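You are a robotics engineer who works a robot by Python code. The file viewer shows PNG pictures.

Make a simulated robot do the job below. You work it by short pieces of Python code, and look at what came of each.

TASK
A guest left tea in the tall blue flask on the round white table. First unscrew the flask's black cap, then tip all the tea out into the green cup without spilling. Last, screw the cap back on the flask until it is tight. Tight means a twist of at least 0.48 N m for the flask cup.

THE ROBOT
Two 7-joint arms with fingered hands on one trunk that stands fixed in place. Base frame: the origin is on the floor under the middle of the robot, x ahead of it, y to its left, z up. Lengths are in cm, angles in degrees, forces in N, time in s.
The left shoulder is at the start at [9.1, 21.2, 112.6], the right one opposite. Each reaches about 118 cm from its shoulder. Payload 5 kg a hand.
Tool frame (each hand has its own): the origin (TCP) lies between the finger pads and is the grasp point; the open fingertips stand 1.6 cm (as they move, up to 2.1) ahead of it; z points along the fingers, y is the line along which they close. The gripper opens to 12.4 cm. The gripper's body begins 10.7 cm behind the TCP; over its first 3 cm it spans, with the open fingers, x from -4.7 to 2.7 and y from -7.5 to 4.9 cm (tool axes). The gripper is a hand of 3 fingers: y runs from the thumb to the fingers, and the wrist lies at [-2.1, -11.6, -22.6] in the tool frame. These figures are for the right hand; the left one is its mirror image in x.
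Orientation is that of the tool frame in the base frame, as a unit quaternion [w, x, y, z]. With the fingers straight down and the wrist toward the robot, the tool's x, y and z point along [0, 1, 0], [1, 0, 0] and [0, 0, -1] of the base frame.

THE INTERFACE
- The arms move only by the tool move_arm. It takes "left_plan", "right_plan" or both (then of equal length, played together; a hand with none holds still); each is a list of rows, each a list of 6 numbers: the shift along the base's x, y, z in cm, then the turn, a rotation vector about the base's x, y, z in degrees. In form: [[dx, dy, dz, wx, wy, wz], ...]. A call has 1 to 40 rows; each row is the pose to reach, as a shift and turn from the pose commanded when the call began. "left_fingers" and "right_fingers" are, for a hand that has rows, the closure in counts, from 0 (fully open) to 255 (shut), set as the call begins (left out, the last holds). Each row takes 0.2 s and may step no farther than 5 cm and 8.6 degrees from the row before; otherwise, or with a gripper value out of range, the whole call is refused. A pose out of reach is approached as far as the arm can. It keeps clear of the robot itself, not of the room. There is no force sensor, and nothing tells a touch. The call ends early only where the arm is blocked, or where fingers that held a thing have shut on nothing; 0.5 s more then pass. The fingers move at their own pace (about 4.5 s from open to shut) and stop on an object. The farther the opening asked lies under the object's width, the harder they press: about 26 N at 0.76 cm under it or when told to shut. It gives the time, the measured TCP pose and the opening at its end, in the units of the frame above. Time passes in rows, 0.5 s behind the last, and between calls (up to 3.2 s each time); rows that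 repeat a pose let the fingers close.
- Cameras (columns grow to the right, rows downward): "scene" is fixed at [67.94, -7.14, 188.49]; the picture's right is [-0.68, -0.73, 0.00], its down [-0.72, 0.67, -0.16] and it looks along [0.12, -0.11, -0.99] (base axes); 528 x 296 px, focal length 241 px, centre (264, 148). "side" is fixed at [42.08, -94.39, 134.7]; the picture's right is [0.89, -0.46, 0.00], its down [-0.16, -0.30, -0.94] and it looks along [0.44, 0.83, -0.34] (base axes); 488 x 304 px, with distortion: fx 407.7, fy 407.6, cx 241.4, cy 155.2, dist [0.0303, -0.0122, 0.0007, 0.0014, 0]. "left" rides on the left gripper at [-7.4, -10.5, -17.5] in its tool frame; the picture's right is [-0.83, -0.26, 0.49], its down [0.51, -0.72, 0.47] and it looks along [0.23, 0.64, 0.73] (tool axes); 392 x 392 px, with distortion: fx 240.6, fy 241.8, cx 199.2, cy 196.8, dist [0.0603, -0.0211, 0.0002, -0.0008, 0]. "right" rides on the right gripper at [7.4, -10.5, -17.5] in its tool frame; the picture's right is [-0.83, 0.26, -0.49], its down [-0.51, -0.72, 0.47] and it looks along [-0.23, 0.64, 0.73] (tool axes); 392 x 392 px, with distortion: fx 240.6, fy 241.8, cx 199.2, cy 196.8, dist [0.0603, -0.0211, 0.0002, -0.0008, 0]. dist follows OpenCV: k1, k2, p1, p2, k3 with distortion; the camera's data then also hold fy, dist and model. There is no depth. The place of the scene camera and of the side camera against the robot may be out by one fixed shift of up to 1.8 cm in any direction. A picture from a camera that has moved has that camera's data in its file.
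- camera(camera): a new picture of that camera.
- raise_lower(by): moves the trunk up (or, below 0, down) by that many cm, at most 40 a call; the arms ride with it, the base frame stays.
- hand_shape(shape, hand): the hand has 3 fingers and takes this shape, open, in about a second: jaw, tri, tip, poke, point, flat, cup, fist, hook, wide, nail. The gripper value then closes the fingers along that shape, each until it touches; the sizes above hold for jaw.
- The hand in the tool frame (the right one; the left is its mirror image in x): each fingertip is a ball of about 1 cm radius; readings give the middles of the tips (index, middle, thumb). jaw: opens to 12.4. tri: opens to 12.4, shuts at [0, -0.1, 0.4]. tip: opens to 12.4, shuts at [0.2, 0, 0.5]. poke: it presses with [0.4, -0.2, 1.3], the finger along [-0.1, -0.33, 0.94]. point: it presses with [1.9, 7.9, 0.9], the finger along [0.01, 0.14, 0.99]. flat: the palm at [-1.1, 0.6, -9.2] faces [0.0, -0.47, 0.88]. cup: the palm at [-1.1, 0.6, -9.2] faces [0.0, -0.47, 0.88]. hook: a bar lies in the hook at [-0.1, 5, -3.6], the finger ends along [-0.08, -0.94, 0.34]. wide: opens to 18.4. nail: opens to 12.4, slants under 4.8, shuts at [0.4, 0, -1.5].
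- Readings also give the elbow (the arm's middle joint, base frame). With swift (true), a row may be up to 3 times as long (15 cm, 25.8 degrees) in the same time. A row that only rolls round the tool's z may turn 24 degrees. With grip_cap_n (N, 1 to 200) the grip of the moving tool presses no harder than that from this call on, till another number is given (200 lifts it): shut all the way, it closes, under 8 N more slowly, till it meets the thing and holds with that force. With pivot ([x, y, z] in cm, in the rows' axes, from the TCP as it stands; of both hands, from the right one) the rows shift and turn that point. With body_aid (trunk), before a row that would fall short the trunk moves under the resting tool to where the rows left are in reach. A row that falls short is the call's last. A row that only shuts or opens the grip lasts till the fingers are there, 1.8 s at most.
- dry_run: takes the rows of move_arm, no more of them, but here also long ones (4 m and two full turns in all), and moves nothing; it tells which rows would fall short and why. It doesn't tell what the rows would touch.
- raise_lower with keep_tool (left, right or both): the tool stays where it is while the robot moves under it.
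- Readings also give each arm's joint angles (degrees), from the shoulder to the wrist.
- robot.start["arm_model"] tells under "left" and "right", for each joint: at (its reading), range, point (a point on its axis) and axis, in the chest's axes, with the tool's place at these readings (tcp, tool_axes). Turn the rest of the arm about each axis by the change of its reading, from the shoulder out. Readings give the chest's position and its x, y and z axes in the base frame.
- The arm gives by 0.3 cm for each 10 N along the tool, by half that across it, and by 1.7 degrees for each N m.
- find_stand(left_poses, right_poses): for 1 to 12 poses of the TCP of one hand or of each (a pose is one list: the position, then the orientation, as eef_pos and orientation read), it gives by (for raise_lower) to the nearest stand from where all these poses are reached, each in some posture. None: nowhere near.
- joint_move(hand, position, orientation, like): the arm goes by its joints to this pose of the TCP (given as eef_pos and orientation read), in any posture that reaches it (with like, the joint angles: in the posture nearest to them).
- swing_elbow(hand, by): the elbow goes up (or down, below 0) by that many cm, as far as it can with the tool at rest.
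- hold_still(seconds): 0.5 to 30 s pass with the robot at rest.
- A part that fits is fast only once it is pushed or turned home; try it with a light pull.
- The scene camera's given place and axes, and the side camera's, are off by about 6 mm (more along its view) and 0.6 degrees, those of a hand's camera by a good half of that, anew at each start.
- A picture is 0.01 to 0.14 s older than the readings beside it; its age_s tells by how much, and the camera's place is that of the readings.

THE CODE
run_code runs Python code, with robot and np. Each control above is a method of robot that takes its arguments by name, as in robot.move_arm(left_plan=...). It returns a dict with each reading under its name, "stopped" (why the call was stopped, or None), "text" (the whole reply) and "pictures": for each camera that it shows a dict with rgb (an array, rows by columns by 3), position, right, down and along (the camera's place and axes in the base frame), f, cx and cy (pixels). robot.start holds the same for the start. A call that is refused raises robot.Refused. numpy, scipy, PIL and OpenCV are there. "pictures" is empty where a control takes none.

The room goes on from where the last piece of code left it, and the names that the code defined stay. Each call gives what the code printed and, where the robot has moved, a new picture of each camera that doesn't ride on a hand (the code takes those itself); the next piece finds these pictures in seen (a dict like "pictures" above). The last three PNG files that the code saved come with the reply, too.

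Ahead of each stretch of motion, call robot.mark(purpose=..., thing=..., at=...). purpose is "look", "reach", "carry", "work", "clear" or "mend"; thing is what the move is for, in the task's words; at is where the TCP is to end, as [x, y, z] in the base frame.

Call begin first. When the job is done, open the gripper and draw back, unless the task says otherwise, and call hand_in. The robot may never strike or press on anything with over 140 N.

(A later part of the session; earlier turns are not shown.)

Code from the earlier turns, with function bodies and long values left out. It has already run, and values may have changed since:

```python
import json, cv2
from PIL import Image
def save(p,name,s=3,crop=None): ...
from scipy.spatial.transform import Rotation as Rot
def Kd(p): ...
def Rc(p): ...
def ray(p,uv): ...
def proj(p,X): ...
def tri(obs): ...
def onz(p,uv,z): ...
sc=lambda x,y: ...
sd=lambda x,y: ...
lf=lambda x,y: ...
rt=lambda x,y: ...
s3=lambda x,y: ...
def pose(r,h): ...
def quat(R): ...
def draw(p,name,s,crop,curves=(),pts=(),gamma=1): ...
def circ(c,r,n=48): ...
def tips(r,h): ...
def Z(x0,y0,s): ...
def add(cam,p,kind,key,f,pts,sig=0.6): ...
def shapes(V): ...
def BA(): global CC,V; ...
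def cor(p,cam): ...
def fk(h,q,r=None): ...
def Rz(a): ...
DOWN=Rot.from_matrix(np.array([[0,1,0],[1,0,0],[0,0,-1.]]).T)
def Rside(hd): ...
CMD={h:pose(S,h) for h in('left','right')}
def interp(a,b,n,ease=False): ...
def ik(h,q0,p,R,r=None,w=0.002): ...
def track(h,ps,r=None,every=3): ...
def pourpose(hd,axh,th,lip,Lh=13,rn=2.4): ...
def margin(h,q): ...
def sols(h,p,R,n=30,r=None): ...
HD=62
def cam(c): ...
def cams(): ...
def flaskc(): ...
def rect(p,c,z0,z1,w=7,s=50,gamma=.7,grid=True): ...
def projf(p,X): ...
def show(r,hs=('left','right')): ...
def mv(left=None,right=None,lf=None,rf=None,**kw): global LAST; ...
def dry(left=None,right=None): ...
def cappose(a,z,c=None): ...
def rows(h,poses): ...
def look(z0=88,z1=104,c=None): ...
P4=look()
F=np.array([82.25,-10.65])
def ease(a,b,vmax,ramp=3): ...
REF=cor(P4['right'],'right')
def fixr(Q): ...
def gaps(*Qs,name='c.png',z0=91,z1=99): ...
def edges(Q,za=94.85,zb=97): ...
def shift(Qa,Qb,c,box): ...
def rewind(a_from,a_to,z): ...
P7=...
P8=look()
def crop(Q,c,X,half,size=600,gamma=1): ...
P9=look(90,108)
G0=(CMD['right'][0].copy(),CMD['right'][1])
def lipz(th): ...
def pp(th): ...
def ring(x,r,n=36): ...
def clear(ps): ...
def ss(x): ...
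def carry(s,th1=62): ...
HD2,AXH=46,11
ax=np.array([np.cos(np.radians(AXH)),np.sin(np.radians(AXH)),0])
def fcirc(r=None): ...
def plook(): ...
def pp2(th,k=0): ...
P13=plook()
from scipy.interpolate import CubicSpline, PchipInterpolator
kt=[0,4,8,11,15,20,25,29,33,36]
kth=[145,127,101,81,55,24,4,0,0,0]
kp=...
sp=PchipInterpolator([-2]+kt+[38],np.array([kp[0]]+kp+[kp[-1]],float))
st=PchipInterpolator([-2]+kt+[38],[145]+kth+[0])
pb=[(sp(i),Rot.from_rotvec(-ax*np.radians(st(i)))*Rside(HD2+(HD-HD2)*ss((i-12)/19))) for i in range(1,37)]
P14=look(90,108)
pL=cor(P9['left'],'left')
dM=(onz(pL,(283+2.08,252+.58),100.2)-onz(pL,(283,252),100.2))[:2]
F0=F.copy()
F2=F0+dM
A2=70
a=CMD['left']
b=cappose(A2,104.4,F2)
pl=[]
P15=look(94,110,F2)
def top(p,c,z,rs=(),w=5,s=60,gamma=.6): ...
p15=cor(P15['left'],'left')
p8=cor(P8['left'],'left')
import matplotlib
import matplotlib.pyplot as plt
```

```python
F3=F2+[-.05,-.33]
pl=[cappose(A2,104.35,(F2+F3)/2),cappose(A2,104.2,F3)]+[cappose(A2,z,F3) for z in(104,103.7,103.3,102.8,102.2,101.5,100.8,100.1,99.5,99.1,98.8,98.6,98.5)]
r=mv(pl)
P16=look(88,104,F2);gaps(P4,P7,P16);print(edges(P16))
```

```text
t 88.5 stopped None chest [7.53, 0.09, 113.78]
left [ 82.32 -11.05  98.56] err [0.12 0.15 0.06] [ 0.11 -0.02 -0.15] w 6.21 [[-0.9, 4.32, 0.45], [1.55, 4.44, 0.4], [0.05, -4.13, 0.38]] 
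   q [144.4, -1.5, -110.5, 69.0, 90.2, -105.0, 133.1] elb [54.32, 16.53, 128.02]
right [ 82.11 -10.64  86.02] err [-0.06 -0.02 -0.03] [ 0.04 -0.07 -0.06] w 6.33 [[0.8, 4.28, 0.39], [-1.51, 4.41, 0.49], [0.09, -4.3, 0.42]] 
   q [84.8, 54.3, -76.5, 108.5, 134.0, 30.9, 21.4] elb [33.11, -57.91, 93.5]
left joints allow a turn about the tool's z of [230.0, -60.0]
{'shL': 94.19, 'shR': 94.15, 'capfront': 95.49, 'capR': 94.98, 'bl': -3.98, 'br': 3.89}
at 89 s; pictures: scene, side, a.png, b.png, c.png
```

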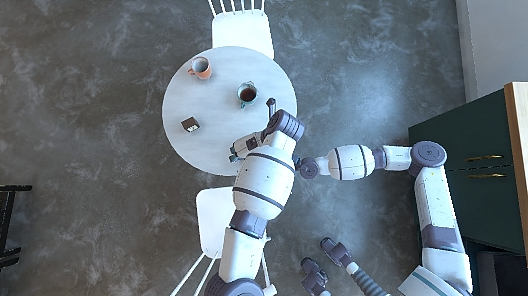

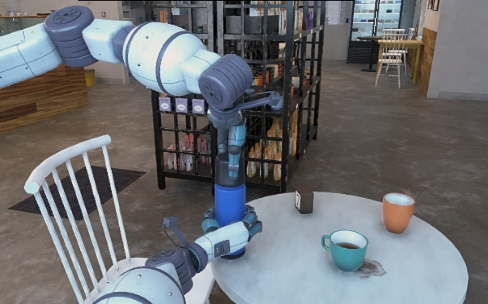

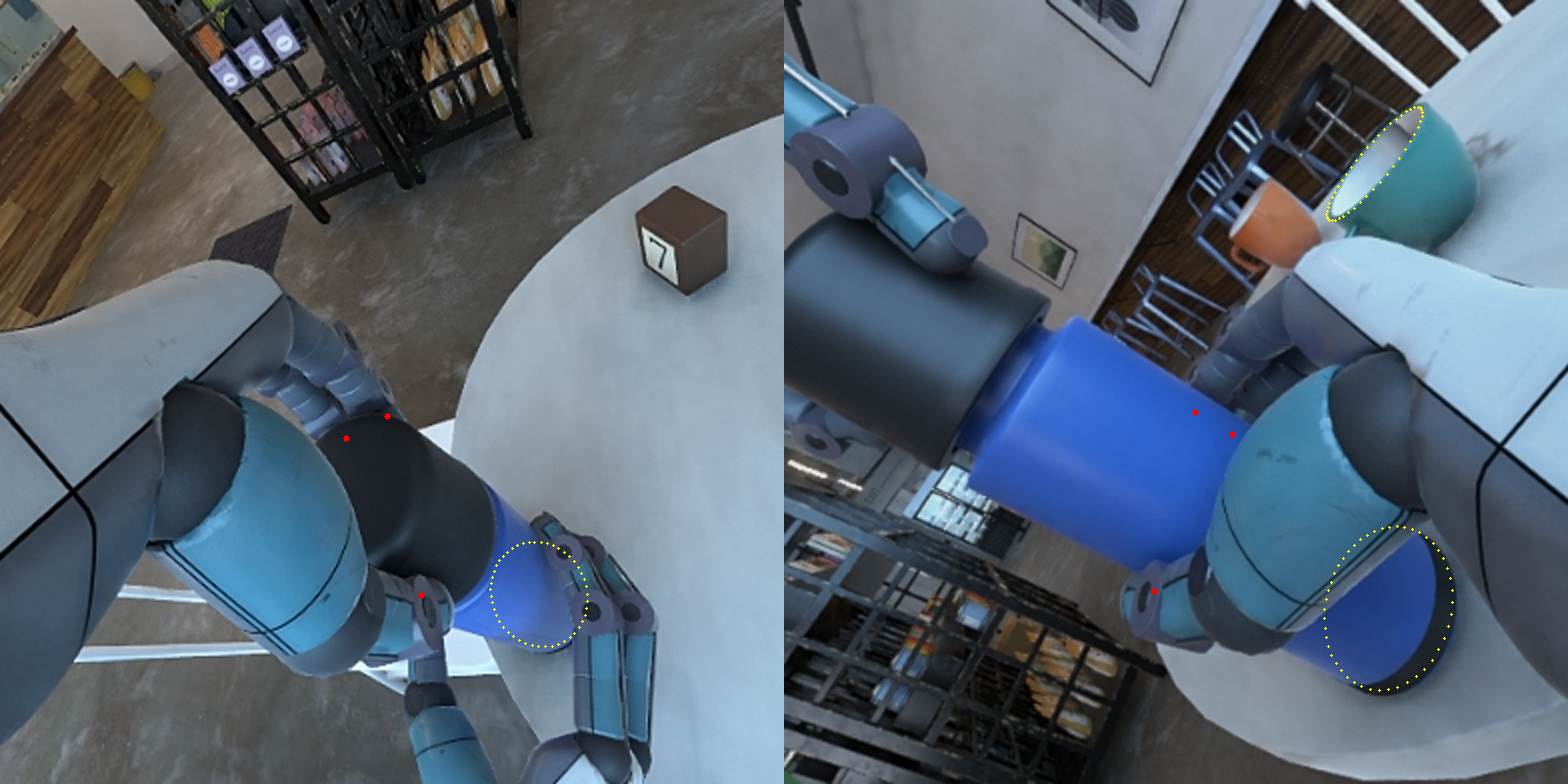

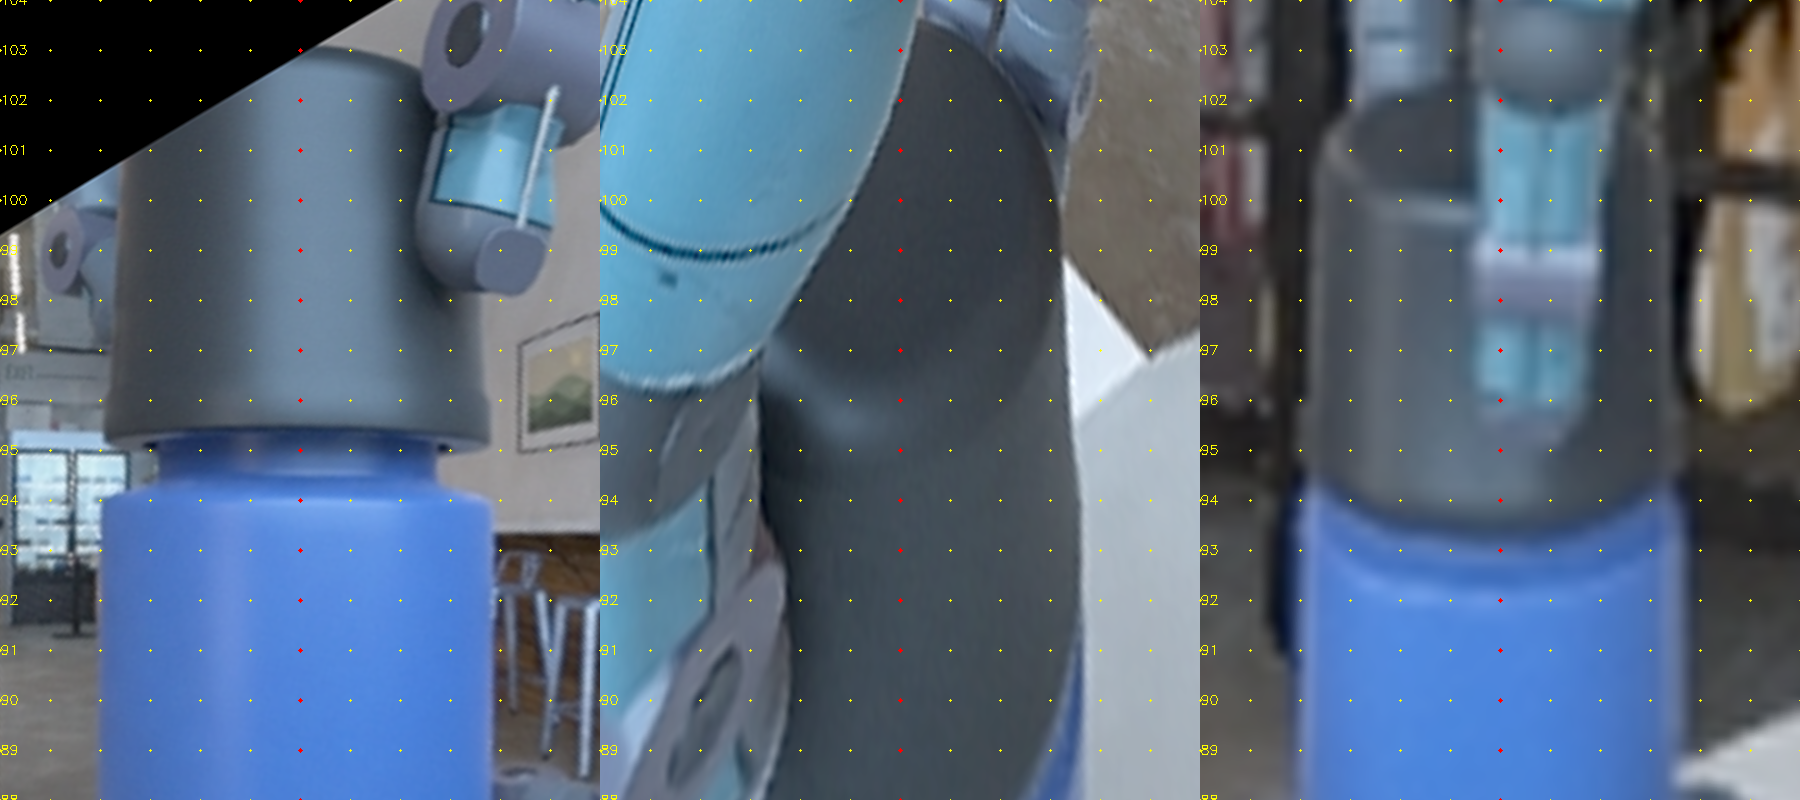

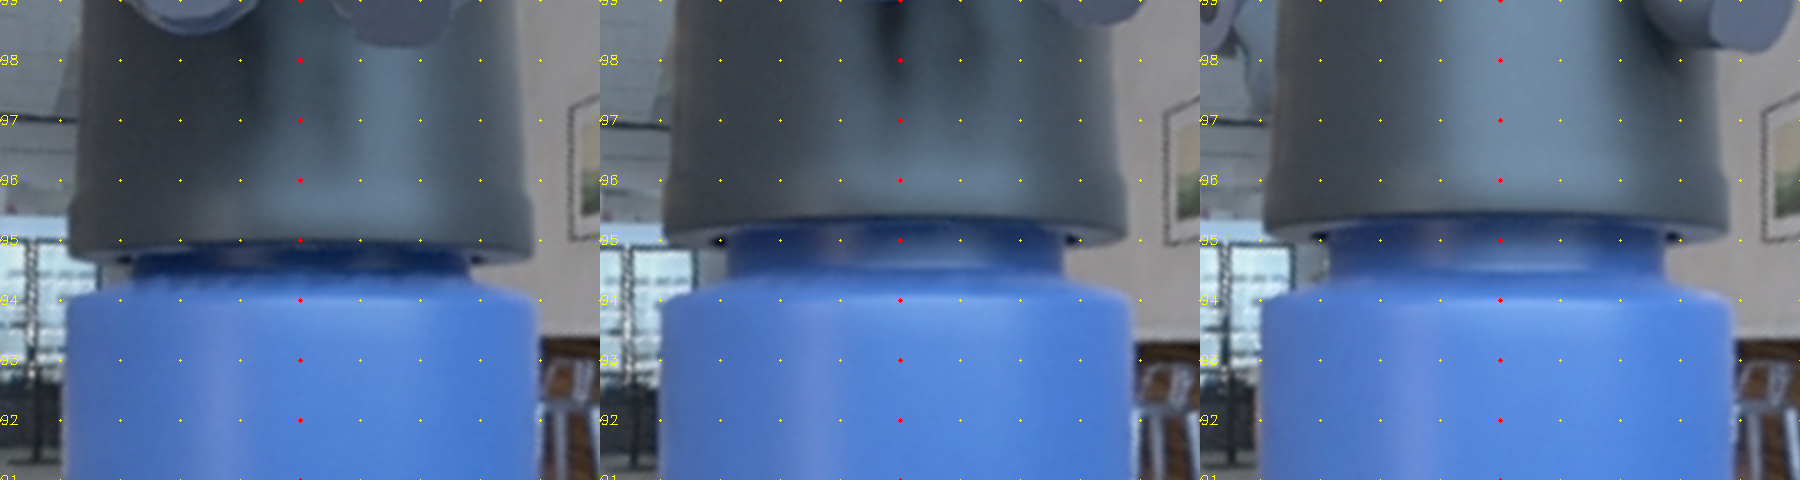

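```python
robot.mark(purpose='work',thing="flask's black cap",at=[82.1,-10.7,98.2])
F4=(F2+F0)/2
def cen(a): u=ss((a+10)/80);return F4*(1-u)+F3*u
pl=[cappose(a,98.5+.4*(a-A2)/360,cen(a)) for a in ease(A2,-140,8.2)]
if dry(pl): r=mv(pl)
P17=look(88,104,F2);gaps(P4,P16,P17);print(edges(P17))
```

```text
['every row is in reach']
t 94.8 stopped None chest [7.52, 0.08, 113.8]
left [ 81.95 -10.46  98.42] err [-0.12  0.09  0.15] [-0.1   0.05  0.05] w 6.22 [[-0.9, 4.32, 0.45], [1.55, 4.44, 0.4], [0.06, -4.05, 0.32]] 
   q [126.7, 4.8, -82.2, 46.2, 123.7, -101.2, -92.4] elb [57.21, 21.61, 115.15]
right [ 82.07 -10.71  86.03] err [-0.1  -0.09 -0.02] [ 0.04 -0.07 -0.2 ] w 6.33 [[0.83, 4.35, 0.54], [-1.51, 4.41, 0.49], [0.09, -4.3, 0.42]] 
   q [84.7, 54.4, -76.5, 108.5, 134.0, 31.1, 21.3] elb [33.11, -57.91, 93.5]
left joints allow a turn about the tool's z of [30.0, -270.0]
{'shL': 94.15, 'shR': 94.15, 'capfront': 95.18, 'capR': 94.75, 'bl': -3.98, 'br': 3.88}
at 95 s; pictures: scene, side, a.png, b.png, c.png
```

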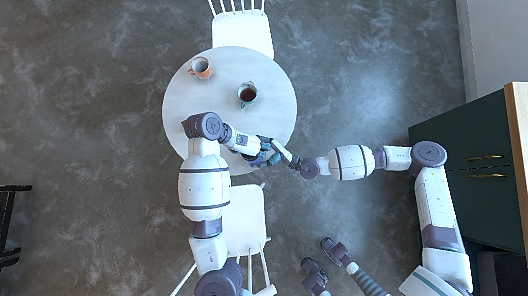

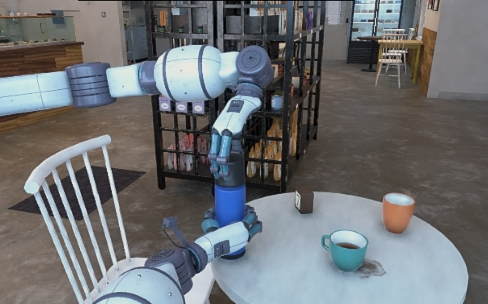

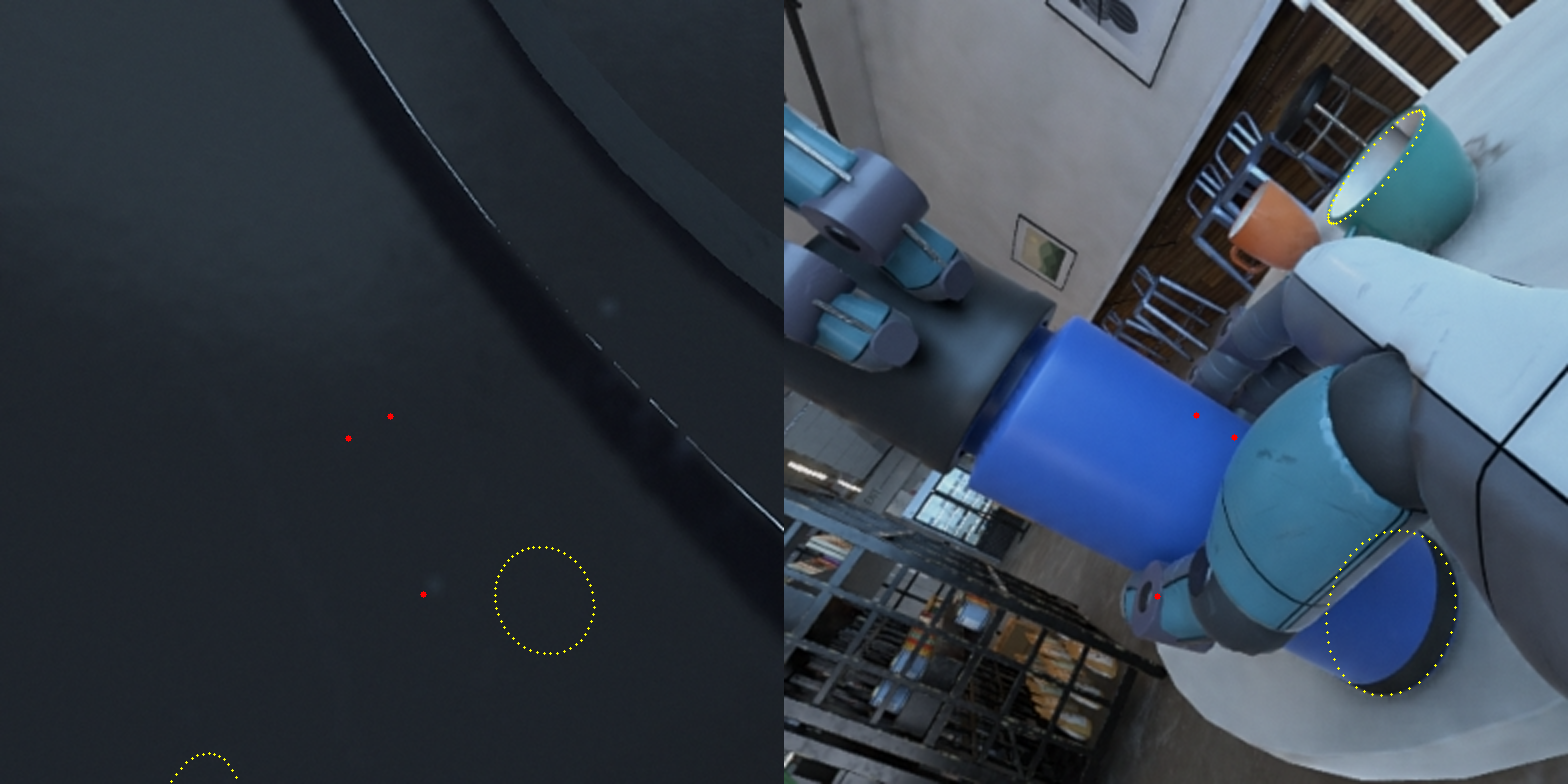

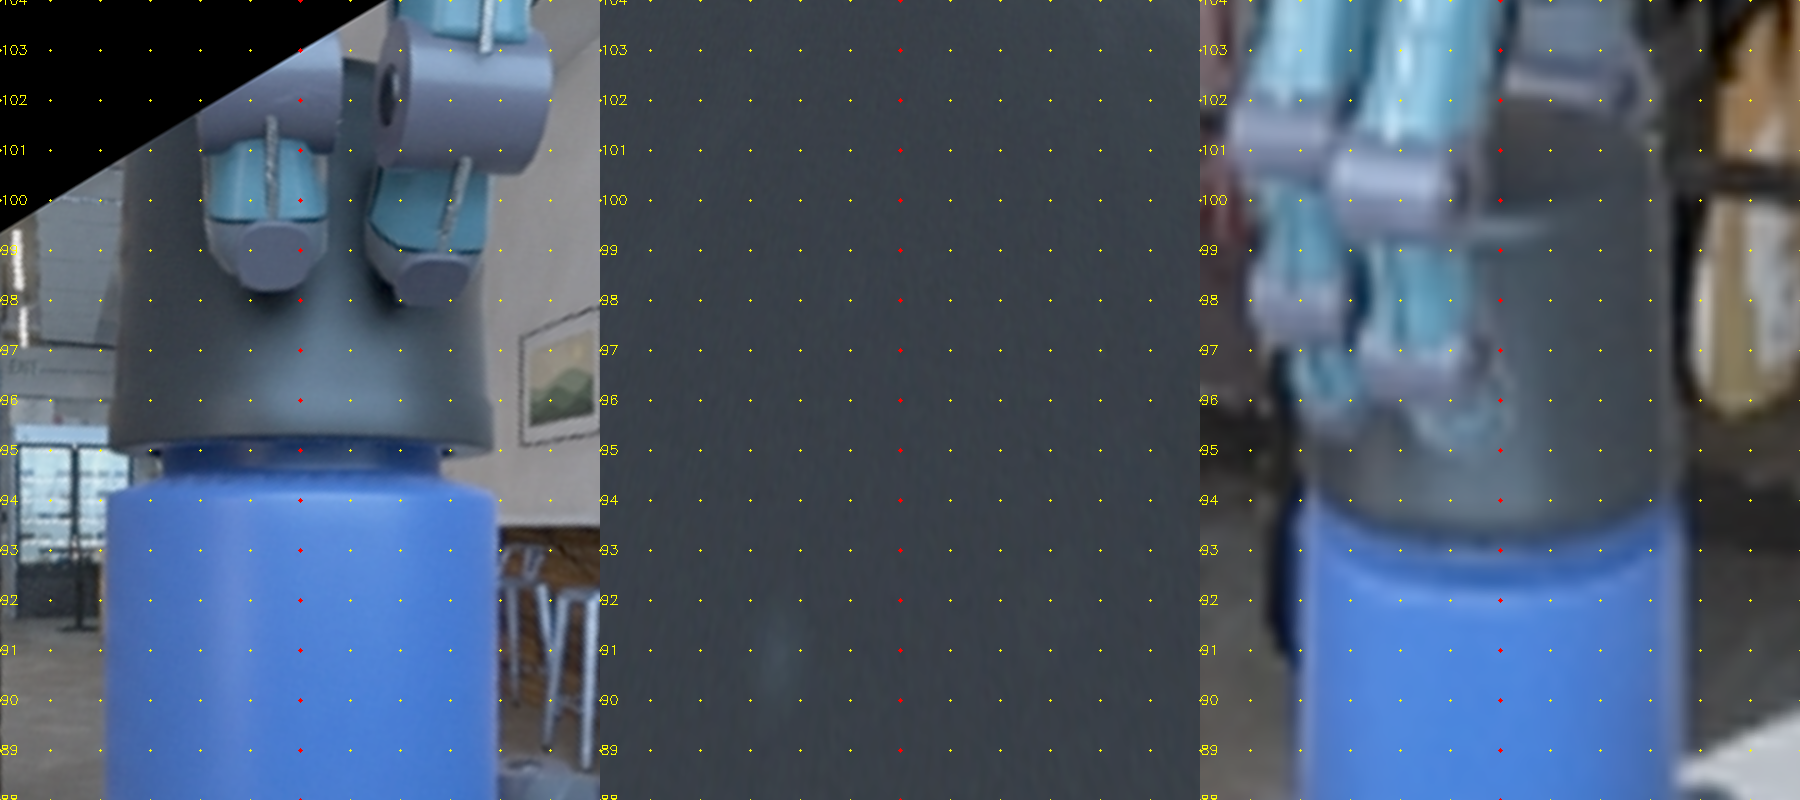

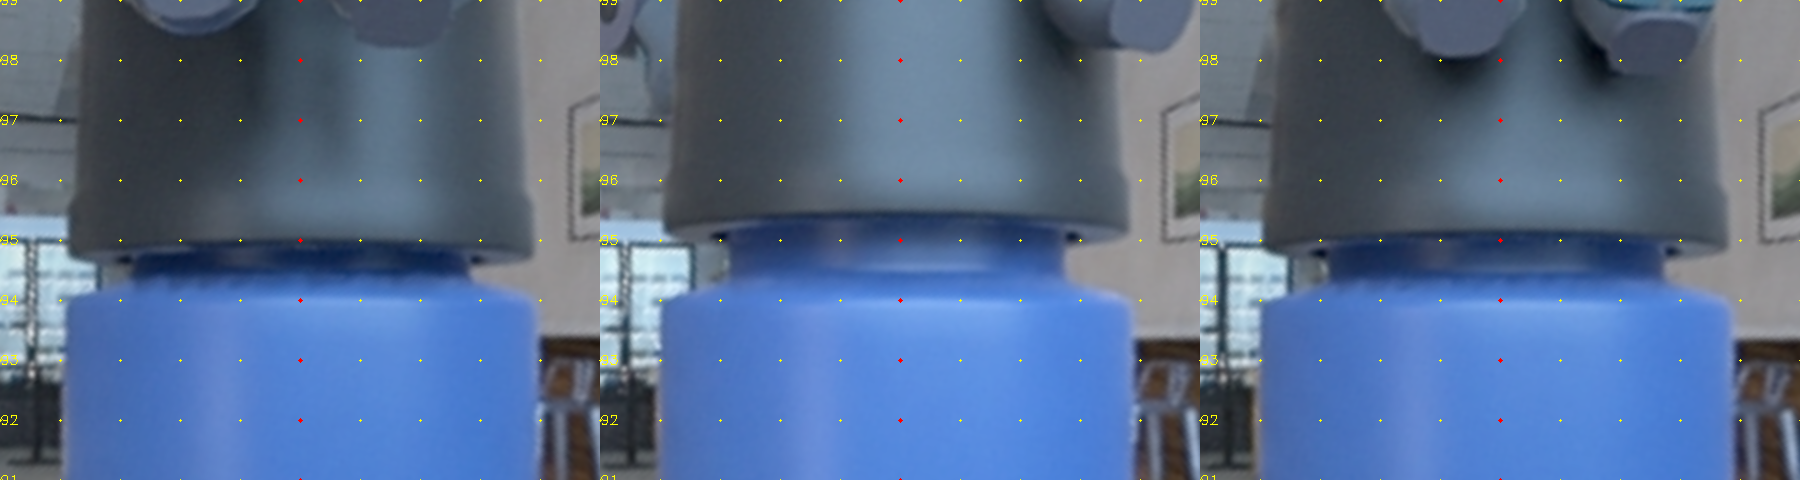

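```python
def twist(Qa,Qb):
    g=lambda Q:cv2.cvtColor(np.ascontiguousarray(Q['right']['rgb']).astype(np.uint8),cv2.COLOR_RGB2GRAY)
    m=np.zeros((392,392),np.uint8);cv2.fillPoly(m,[np.array([[125,3],[300,3],[262,40],[215,95],[180,160],[165,150],[150,100]]),np.array([[5,270],[110,270],[160,330],[160,385],[5,385]])],255)
    a=cv2.goodFeaturesToTrack(g(Qa),200,.02,5,mask=m);b,st_,_=cv2.calcOpticalFlowPyrLK(g(Qa),g(Qb),a,None,winSize=(15,15))
    A=np.array([ray(REF,u[0])[1] for u in a[st_[:,0]>0]]);B=np.array([ray(REF,u[0])[1] for u in b[st_[:,0]>0]])
    k=np.ones(len(A),bool)
    for i in range(4):
        R=Rot.align_vectors(A[k],B[k])[0];e=np.linalg.norm(R.apply(B)-A,axis=1);k=e<=np.percentile(e,70)
    return np.degrees(R.as_rotvec()).round(2)
robot.mark(purpose='work',thing="flask's black cap",at=[82.1,-10.7,98.0])
r=mv([CMD['left']],lf=55)
A3=90;ZC3=98.3
F=F4+[0,-.15]
pl=rewind(-140,A3,ZC3)[2:]
if r['left_width']>8.8 and dry(pl):
    r=mv(pl)
    P18=cams();print(edges(P18),twist(P14,P18))
    r=mv([CMD['left']],lf=255)
    def cen(a): return F4+np.array([0,-.15])*ss((a+10)/80)
    def tp(a): return cappose(a,ZC3+max(-.22,.45*(a-A3)/360),cen(a))
    r=mv([tp(a) for a in ease(A3,-50,8.2)])
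    P19=look(88,104,F2);gaps(P4,P18,P19);print(edges(P19),twist(P18,P19))
```

```text
t 96.5 stopped None chest [7.54, 0.09, 113.8]
left [ 82.14 -10.52  98.24] err [ 0.07  0.03 -0.03] [ 0.1   0.21 -0.05] w 9.66 [[-0.88, 5.82, 0.48], [1.58, 5.92, 0.5], [0.07, -5.91, 0.33]] 
   q [126.6, 4.6, -82.2, 45.8, 123.7, -101.4, -92.5] elb [57.4, 21.51, 115.05]
right [ 82.11 -10.67  86.07] err [-0.06 -0.05  0.02] [-0.03 -0.11 -0.13] w 6.33 [[0.83, 4.35, 0.54], [-1.51, 4.41, 0.49], [0.09, -4.3, 0.42]] 
   q [84.7, 54.4, -76.4, 108.5, 133.9, 30.9, 21.4] elb [33.11, -57.91, 93.5]
left joints allow a turn about the tool's z of [30.0, -270.0]
['every row is in reach']
t 100.4 stopped None chest [7.5, 0.07, 113.84]
left [ 82.41 -10.95  98.06] err [ 0.06 -0.05 -0.24] [ 0.11 -0.34  0.  ] w 9.65 [[-0.88, 5.82, 0.48], [1.58, 5.92, 0.5], [0.07, -5.91, 0.33]] 
   q [139.6, -4.7, -106.6, 58.5, 92.6, -115.1, 146.3] elb [55.02, 13.88, 124.41]
right [ 82.09 -10.67  86.07] err [-0.08 -0.05  0.02] [-0.03 -0.11 -0.13] w 6.36 [[0.83, 4.35, 0.54], [-1.51, 4.41, 0.49], [0.09, -4.3, 0.42]] 
   q [84.6, 54.3, -76.4, 108.4, 133.8, 30.8, 21.4] elb [33.11, -57.91, 93.5]
left joints allow a turn about the tool's z of [250.0, -40.0]
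{'shL': 94.2, 'shR': 94.08, 'capfront': 95.13, 'capR': 94.71, 'bl': -4.01, 'br': 3.82} [ 0.01 -0.02  0.01]
t 102.6 stopped None chest [7.53, 0.08, 113.83]
left [ 82.41 -10.9   98.07] err [ 0.06 -0.01 -0.23] [-0.   -0.23 -0.23] w 6.17 [[-0.85, 4.02, 0.53], [1.53, 4.29, 0.56], [0.04, -4.39, 0.27]] 
   q [139.6, -4.5, -106.5, 58.8, 92.6, -115.0, 146.3] elb [54.84, 14.12, 124.54]
right [ 82.12 -10.63  86.09] err [-0.05 -0.01  0.04] [-0.03 -0.11 -0.13] w 6.36 [[0.83, 4.35, 0.54], [-1.51, 4.41, 0.49], [0.0, -4.28, 0.41]] 
   q [84.7, 54.3, -76.4, 108.5, 133.9, 30.8, 21.3] elb [33.11, -57.91, 93.5]
left joints allow a turn about the tool's z of [250.0, -40.0]
t 107.3 stopped None chest [7.53, 0.08, 113.79]
left [ 81.93 -10.66  98.08] err [-0.07  0.15 -0.05] [-0.19  0.18  0.86] w 6.14 [[-0.79, 4.09, 0.45], [1.58, 4.16, 0.52], [-0.37, -4.15, 0.47]] 
   q [134.3, 24.4, -94.8, 88.8, 88.4, -53.9, 18.6] elb [53.59, 37.57, 120.21]
right [ 82.13 -10.68  86.05] err [-0.04 -0.06  0.  ] [-0.19 -0.31 -0.96] w 6.35 [[0.78, 4.23, 0.49], [-1.51, 4.41, 0.49], [0.08, -4.3, 0.37]] 
   q [84.8, 54.2, -76.7, 108.8, 134.7, 32.1, 20.3] elb [33.33, -57.9, 93.75]
left joints allow a turn about the tool's z of [120.0, -180.0]
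{'shL': 94.23, 'shR': 94.15, 'capfront': 95.12, 'capR': 96.42, 'bl': -4.17, 'br': 3.6} [-0.24 -0.09 -0.76]
at 107 s; pictures: scene, side, a.png, b.png, c.png
```

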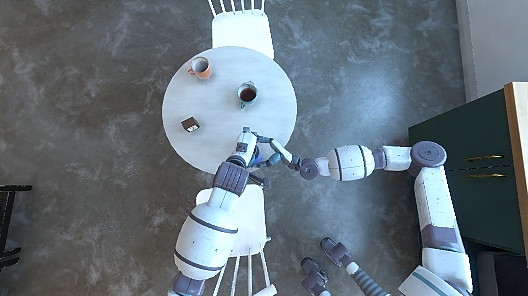

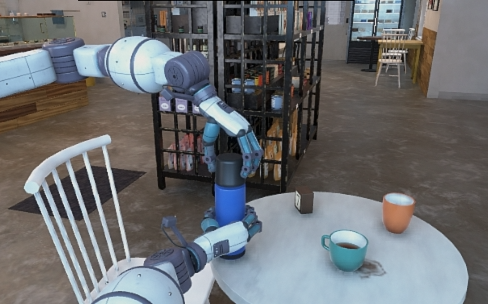

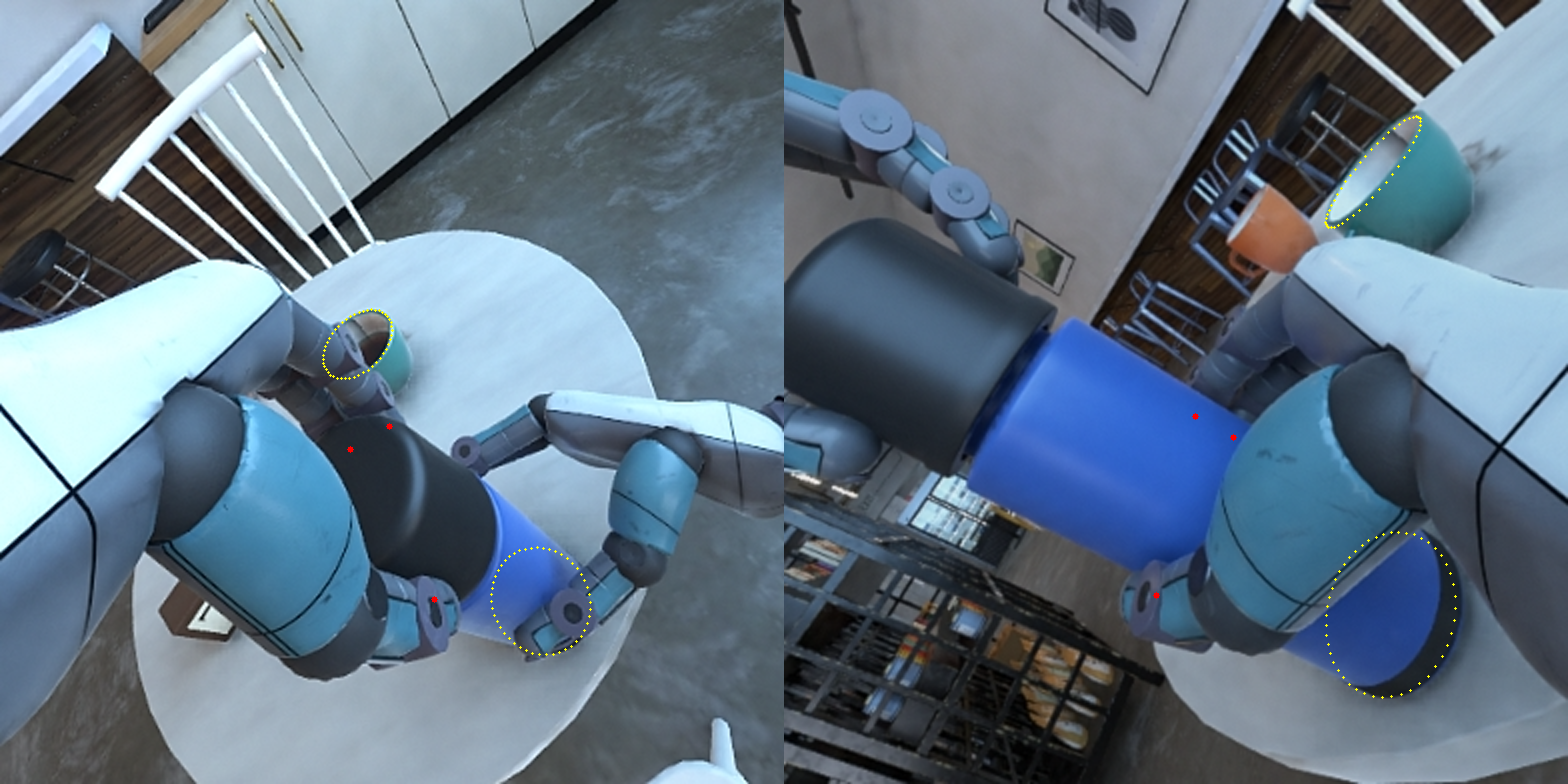

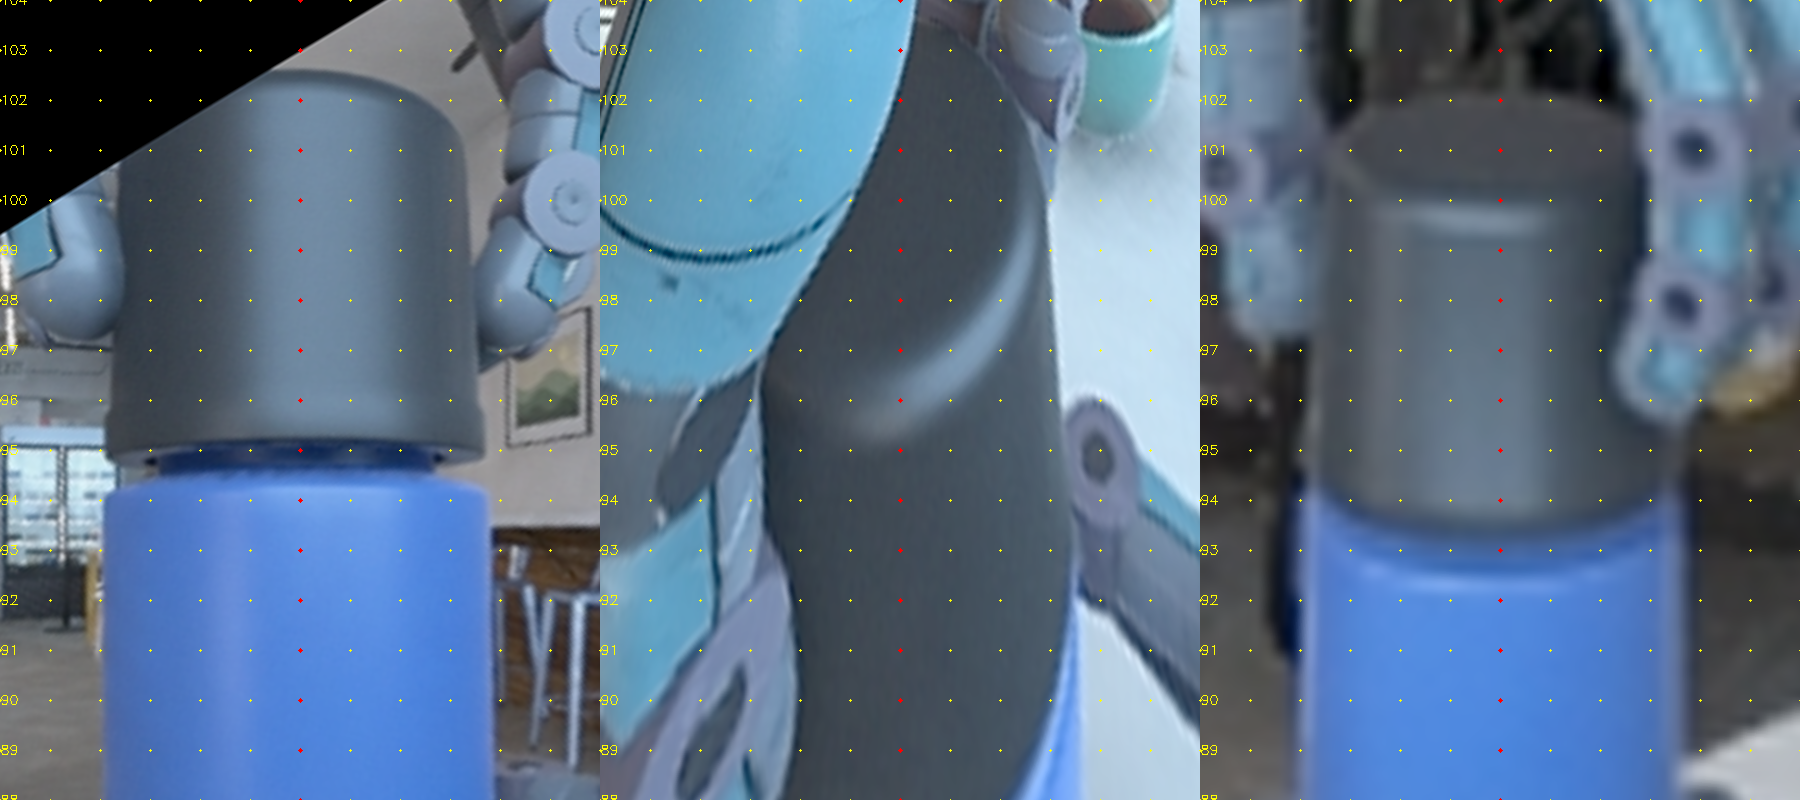

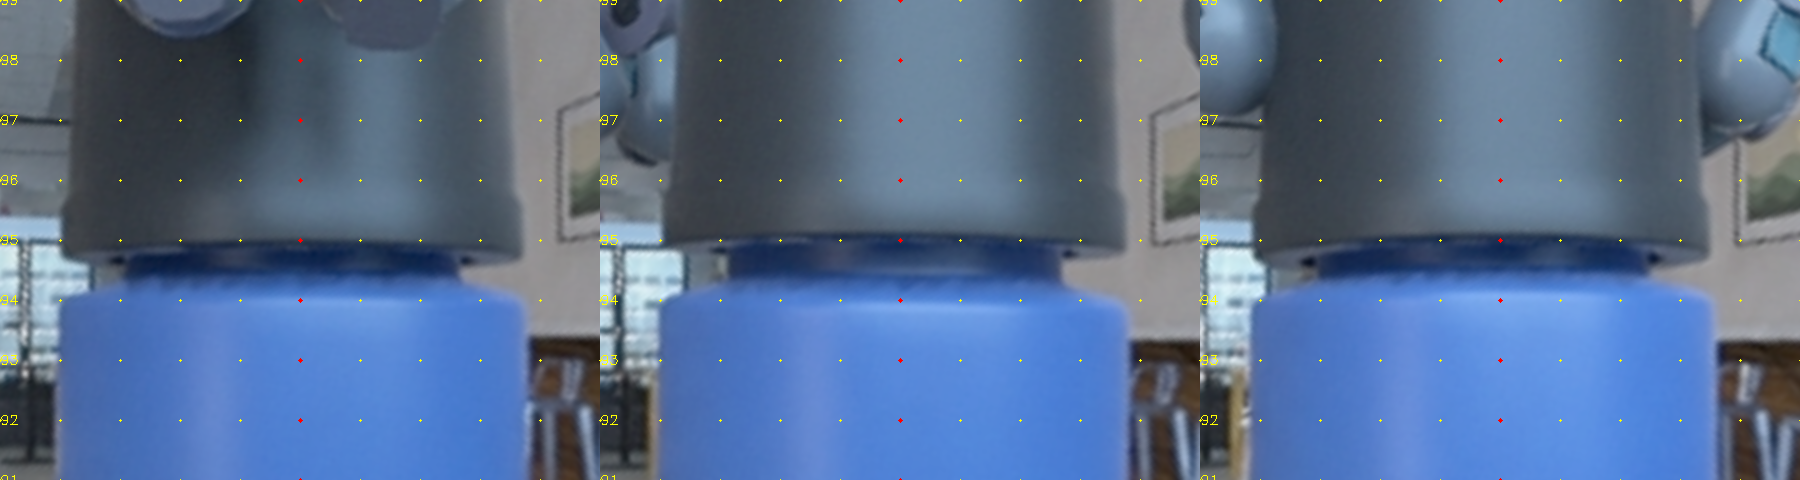

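```python
r=mv([tp(a) for a in (-51.5,-54,-56.5,-59,-60)])
P20=cams();gaps(P4,P19,P20);print(edges(P20),twist(P18,P20))
```

```text
t 108.7 stopped None chest [7.57, 0.02, 113.86]
left [ 81.95 -10.64  98.06] err [-0.04  0.14 -0.05] [-0.06  0.22  0.96] w 6.13 [[-0.76, 4.17, 0.49], [1.58, 4.16, 0.52], [-0.37, -4.15, 0.47]] 
   q [132.4, 24.2, -92.4, 85.8, 95.6, -54.6, 3.3] elb [53.88, 37.39, 118.83]
right [ 82.16 -10.69  86.06] err [-0.01 -0.07  0.01] [-0.18 -0.01 -1.36] w 6.27 [[0.78, 4.23, 0.49], [-1.51, 4.41, 0.49], [0.08, -4.3, 0.37]] 
   q [84.9, 54.2, -76.8, 108.9, 135.3, 32.7, 19.9] elb [33.33, -57.9, 93.75]
left joints allow a turn about the tool's z of [110.0, -190.0]
{'shL': 94.24, 'shR': 94.14, 'capfront': 95.12, 'capR': 96.36, 'bl': -4.17, 'br': 3.59} [-0.12 -0.   -1.21]
at 109 s; pictures: scene, side, c.png
```

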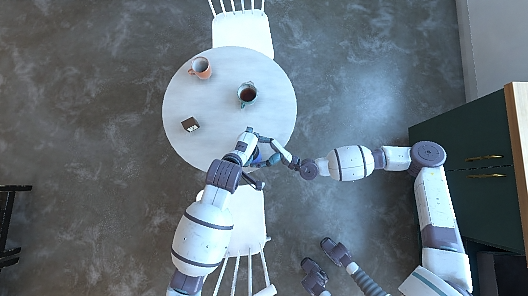

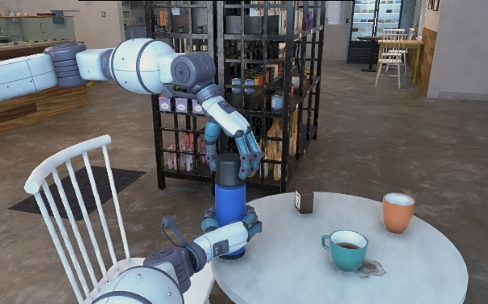

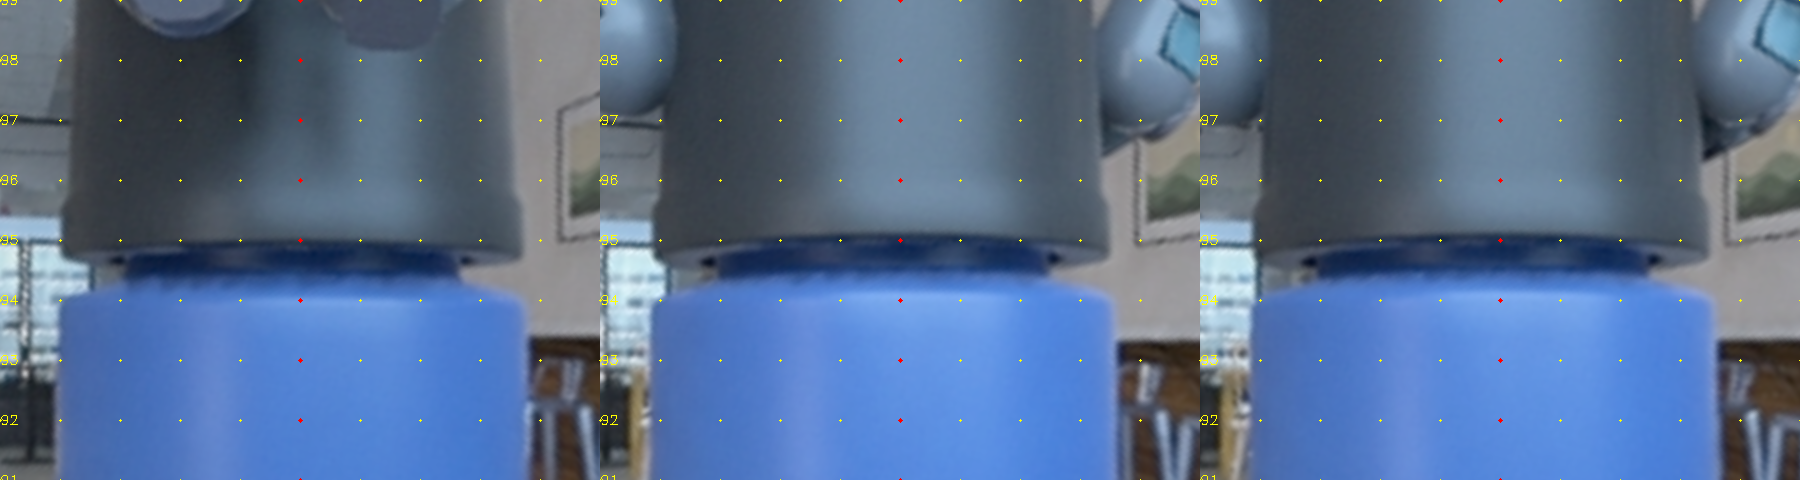

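```python
r=mv([tp(a) for a in (-61.5,-64,-66.5,-68)])
P21=look(88,104,F2);print(edges(P21),twist(P18,P21))
```

```text
t 110.0 stopped None chest [7.56, 0.01, 113.87]
left [ 81.95 -10.66  98.04] err [-0.03  0.1  -0.06] [-0.16  0.2   1.65] w 6.14 [[-0.95, 4.25, 0.47], [1.58, 4.16, 0.52], [-0.25, -4.16, 0.32]] 
   q [130.3, 23.7, -89.6, 83.3, 100.2, -56.7, -7.8] elb [53.96, 37.05, 117.57]
right [ 82.17 -10.72  86.06] err [ 0.   -0.1   0.01] [ 0.03  0.11 -1.66] w 6.25 [[0.78, 4.23, 0.49], [-1.51, 4.41, 0.49], [0.08, -4.3, 0.37]] 
   q [84.9, 54.1, -76.8, 109.0, 135.5, 33.0, 19.8] elb [33.33, -57.9, 93.75]
left joints allow a turn about the tool's z of [100.0, -200.0]
{'shL': 94.23, 'shR': 94.14, 'capfront': 95.1, 'capR': 96.64, 'bl': -4.16, 'br': 3.59} [-0.04  0.06 -1.43]
at 110 s; pictures: scene, side, a.png, b.png
```

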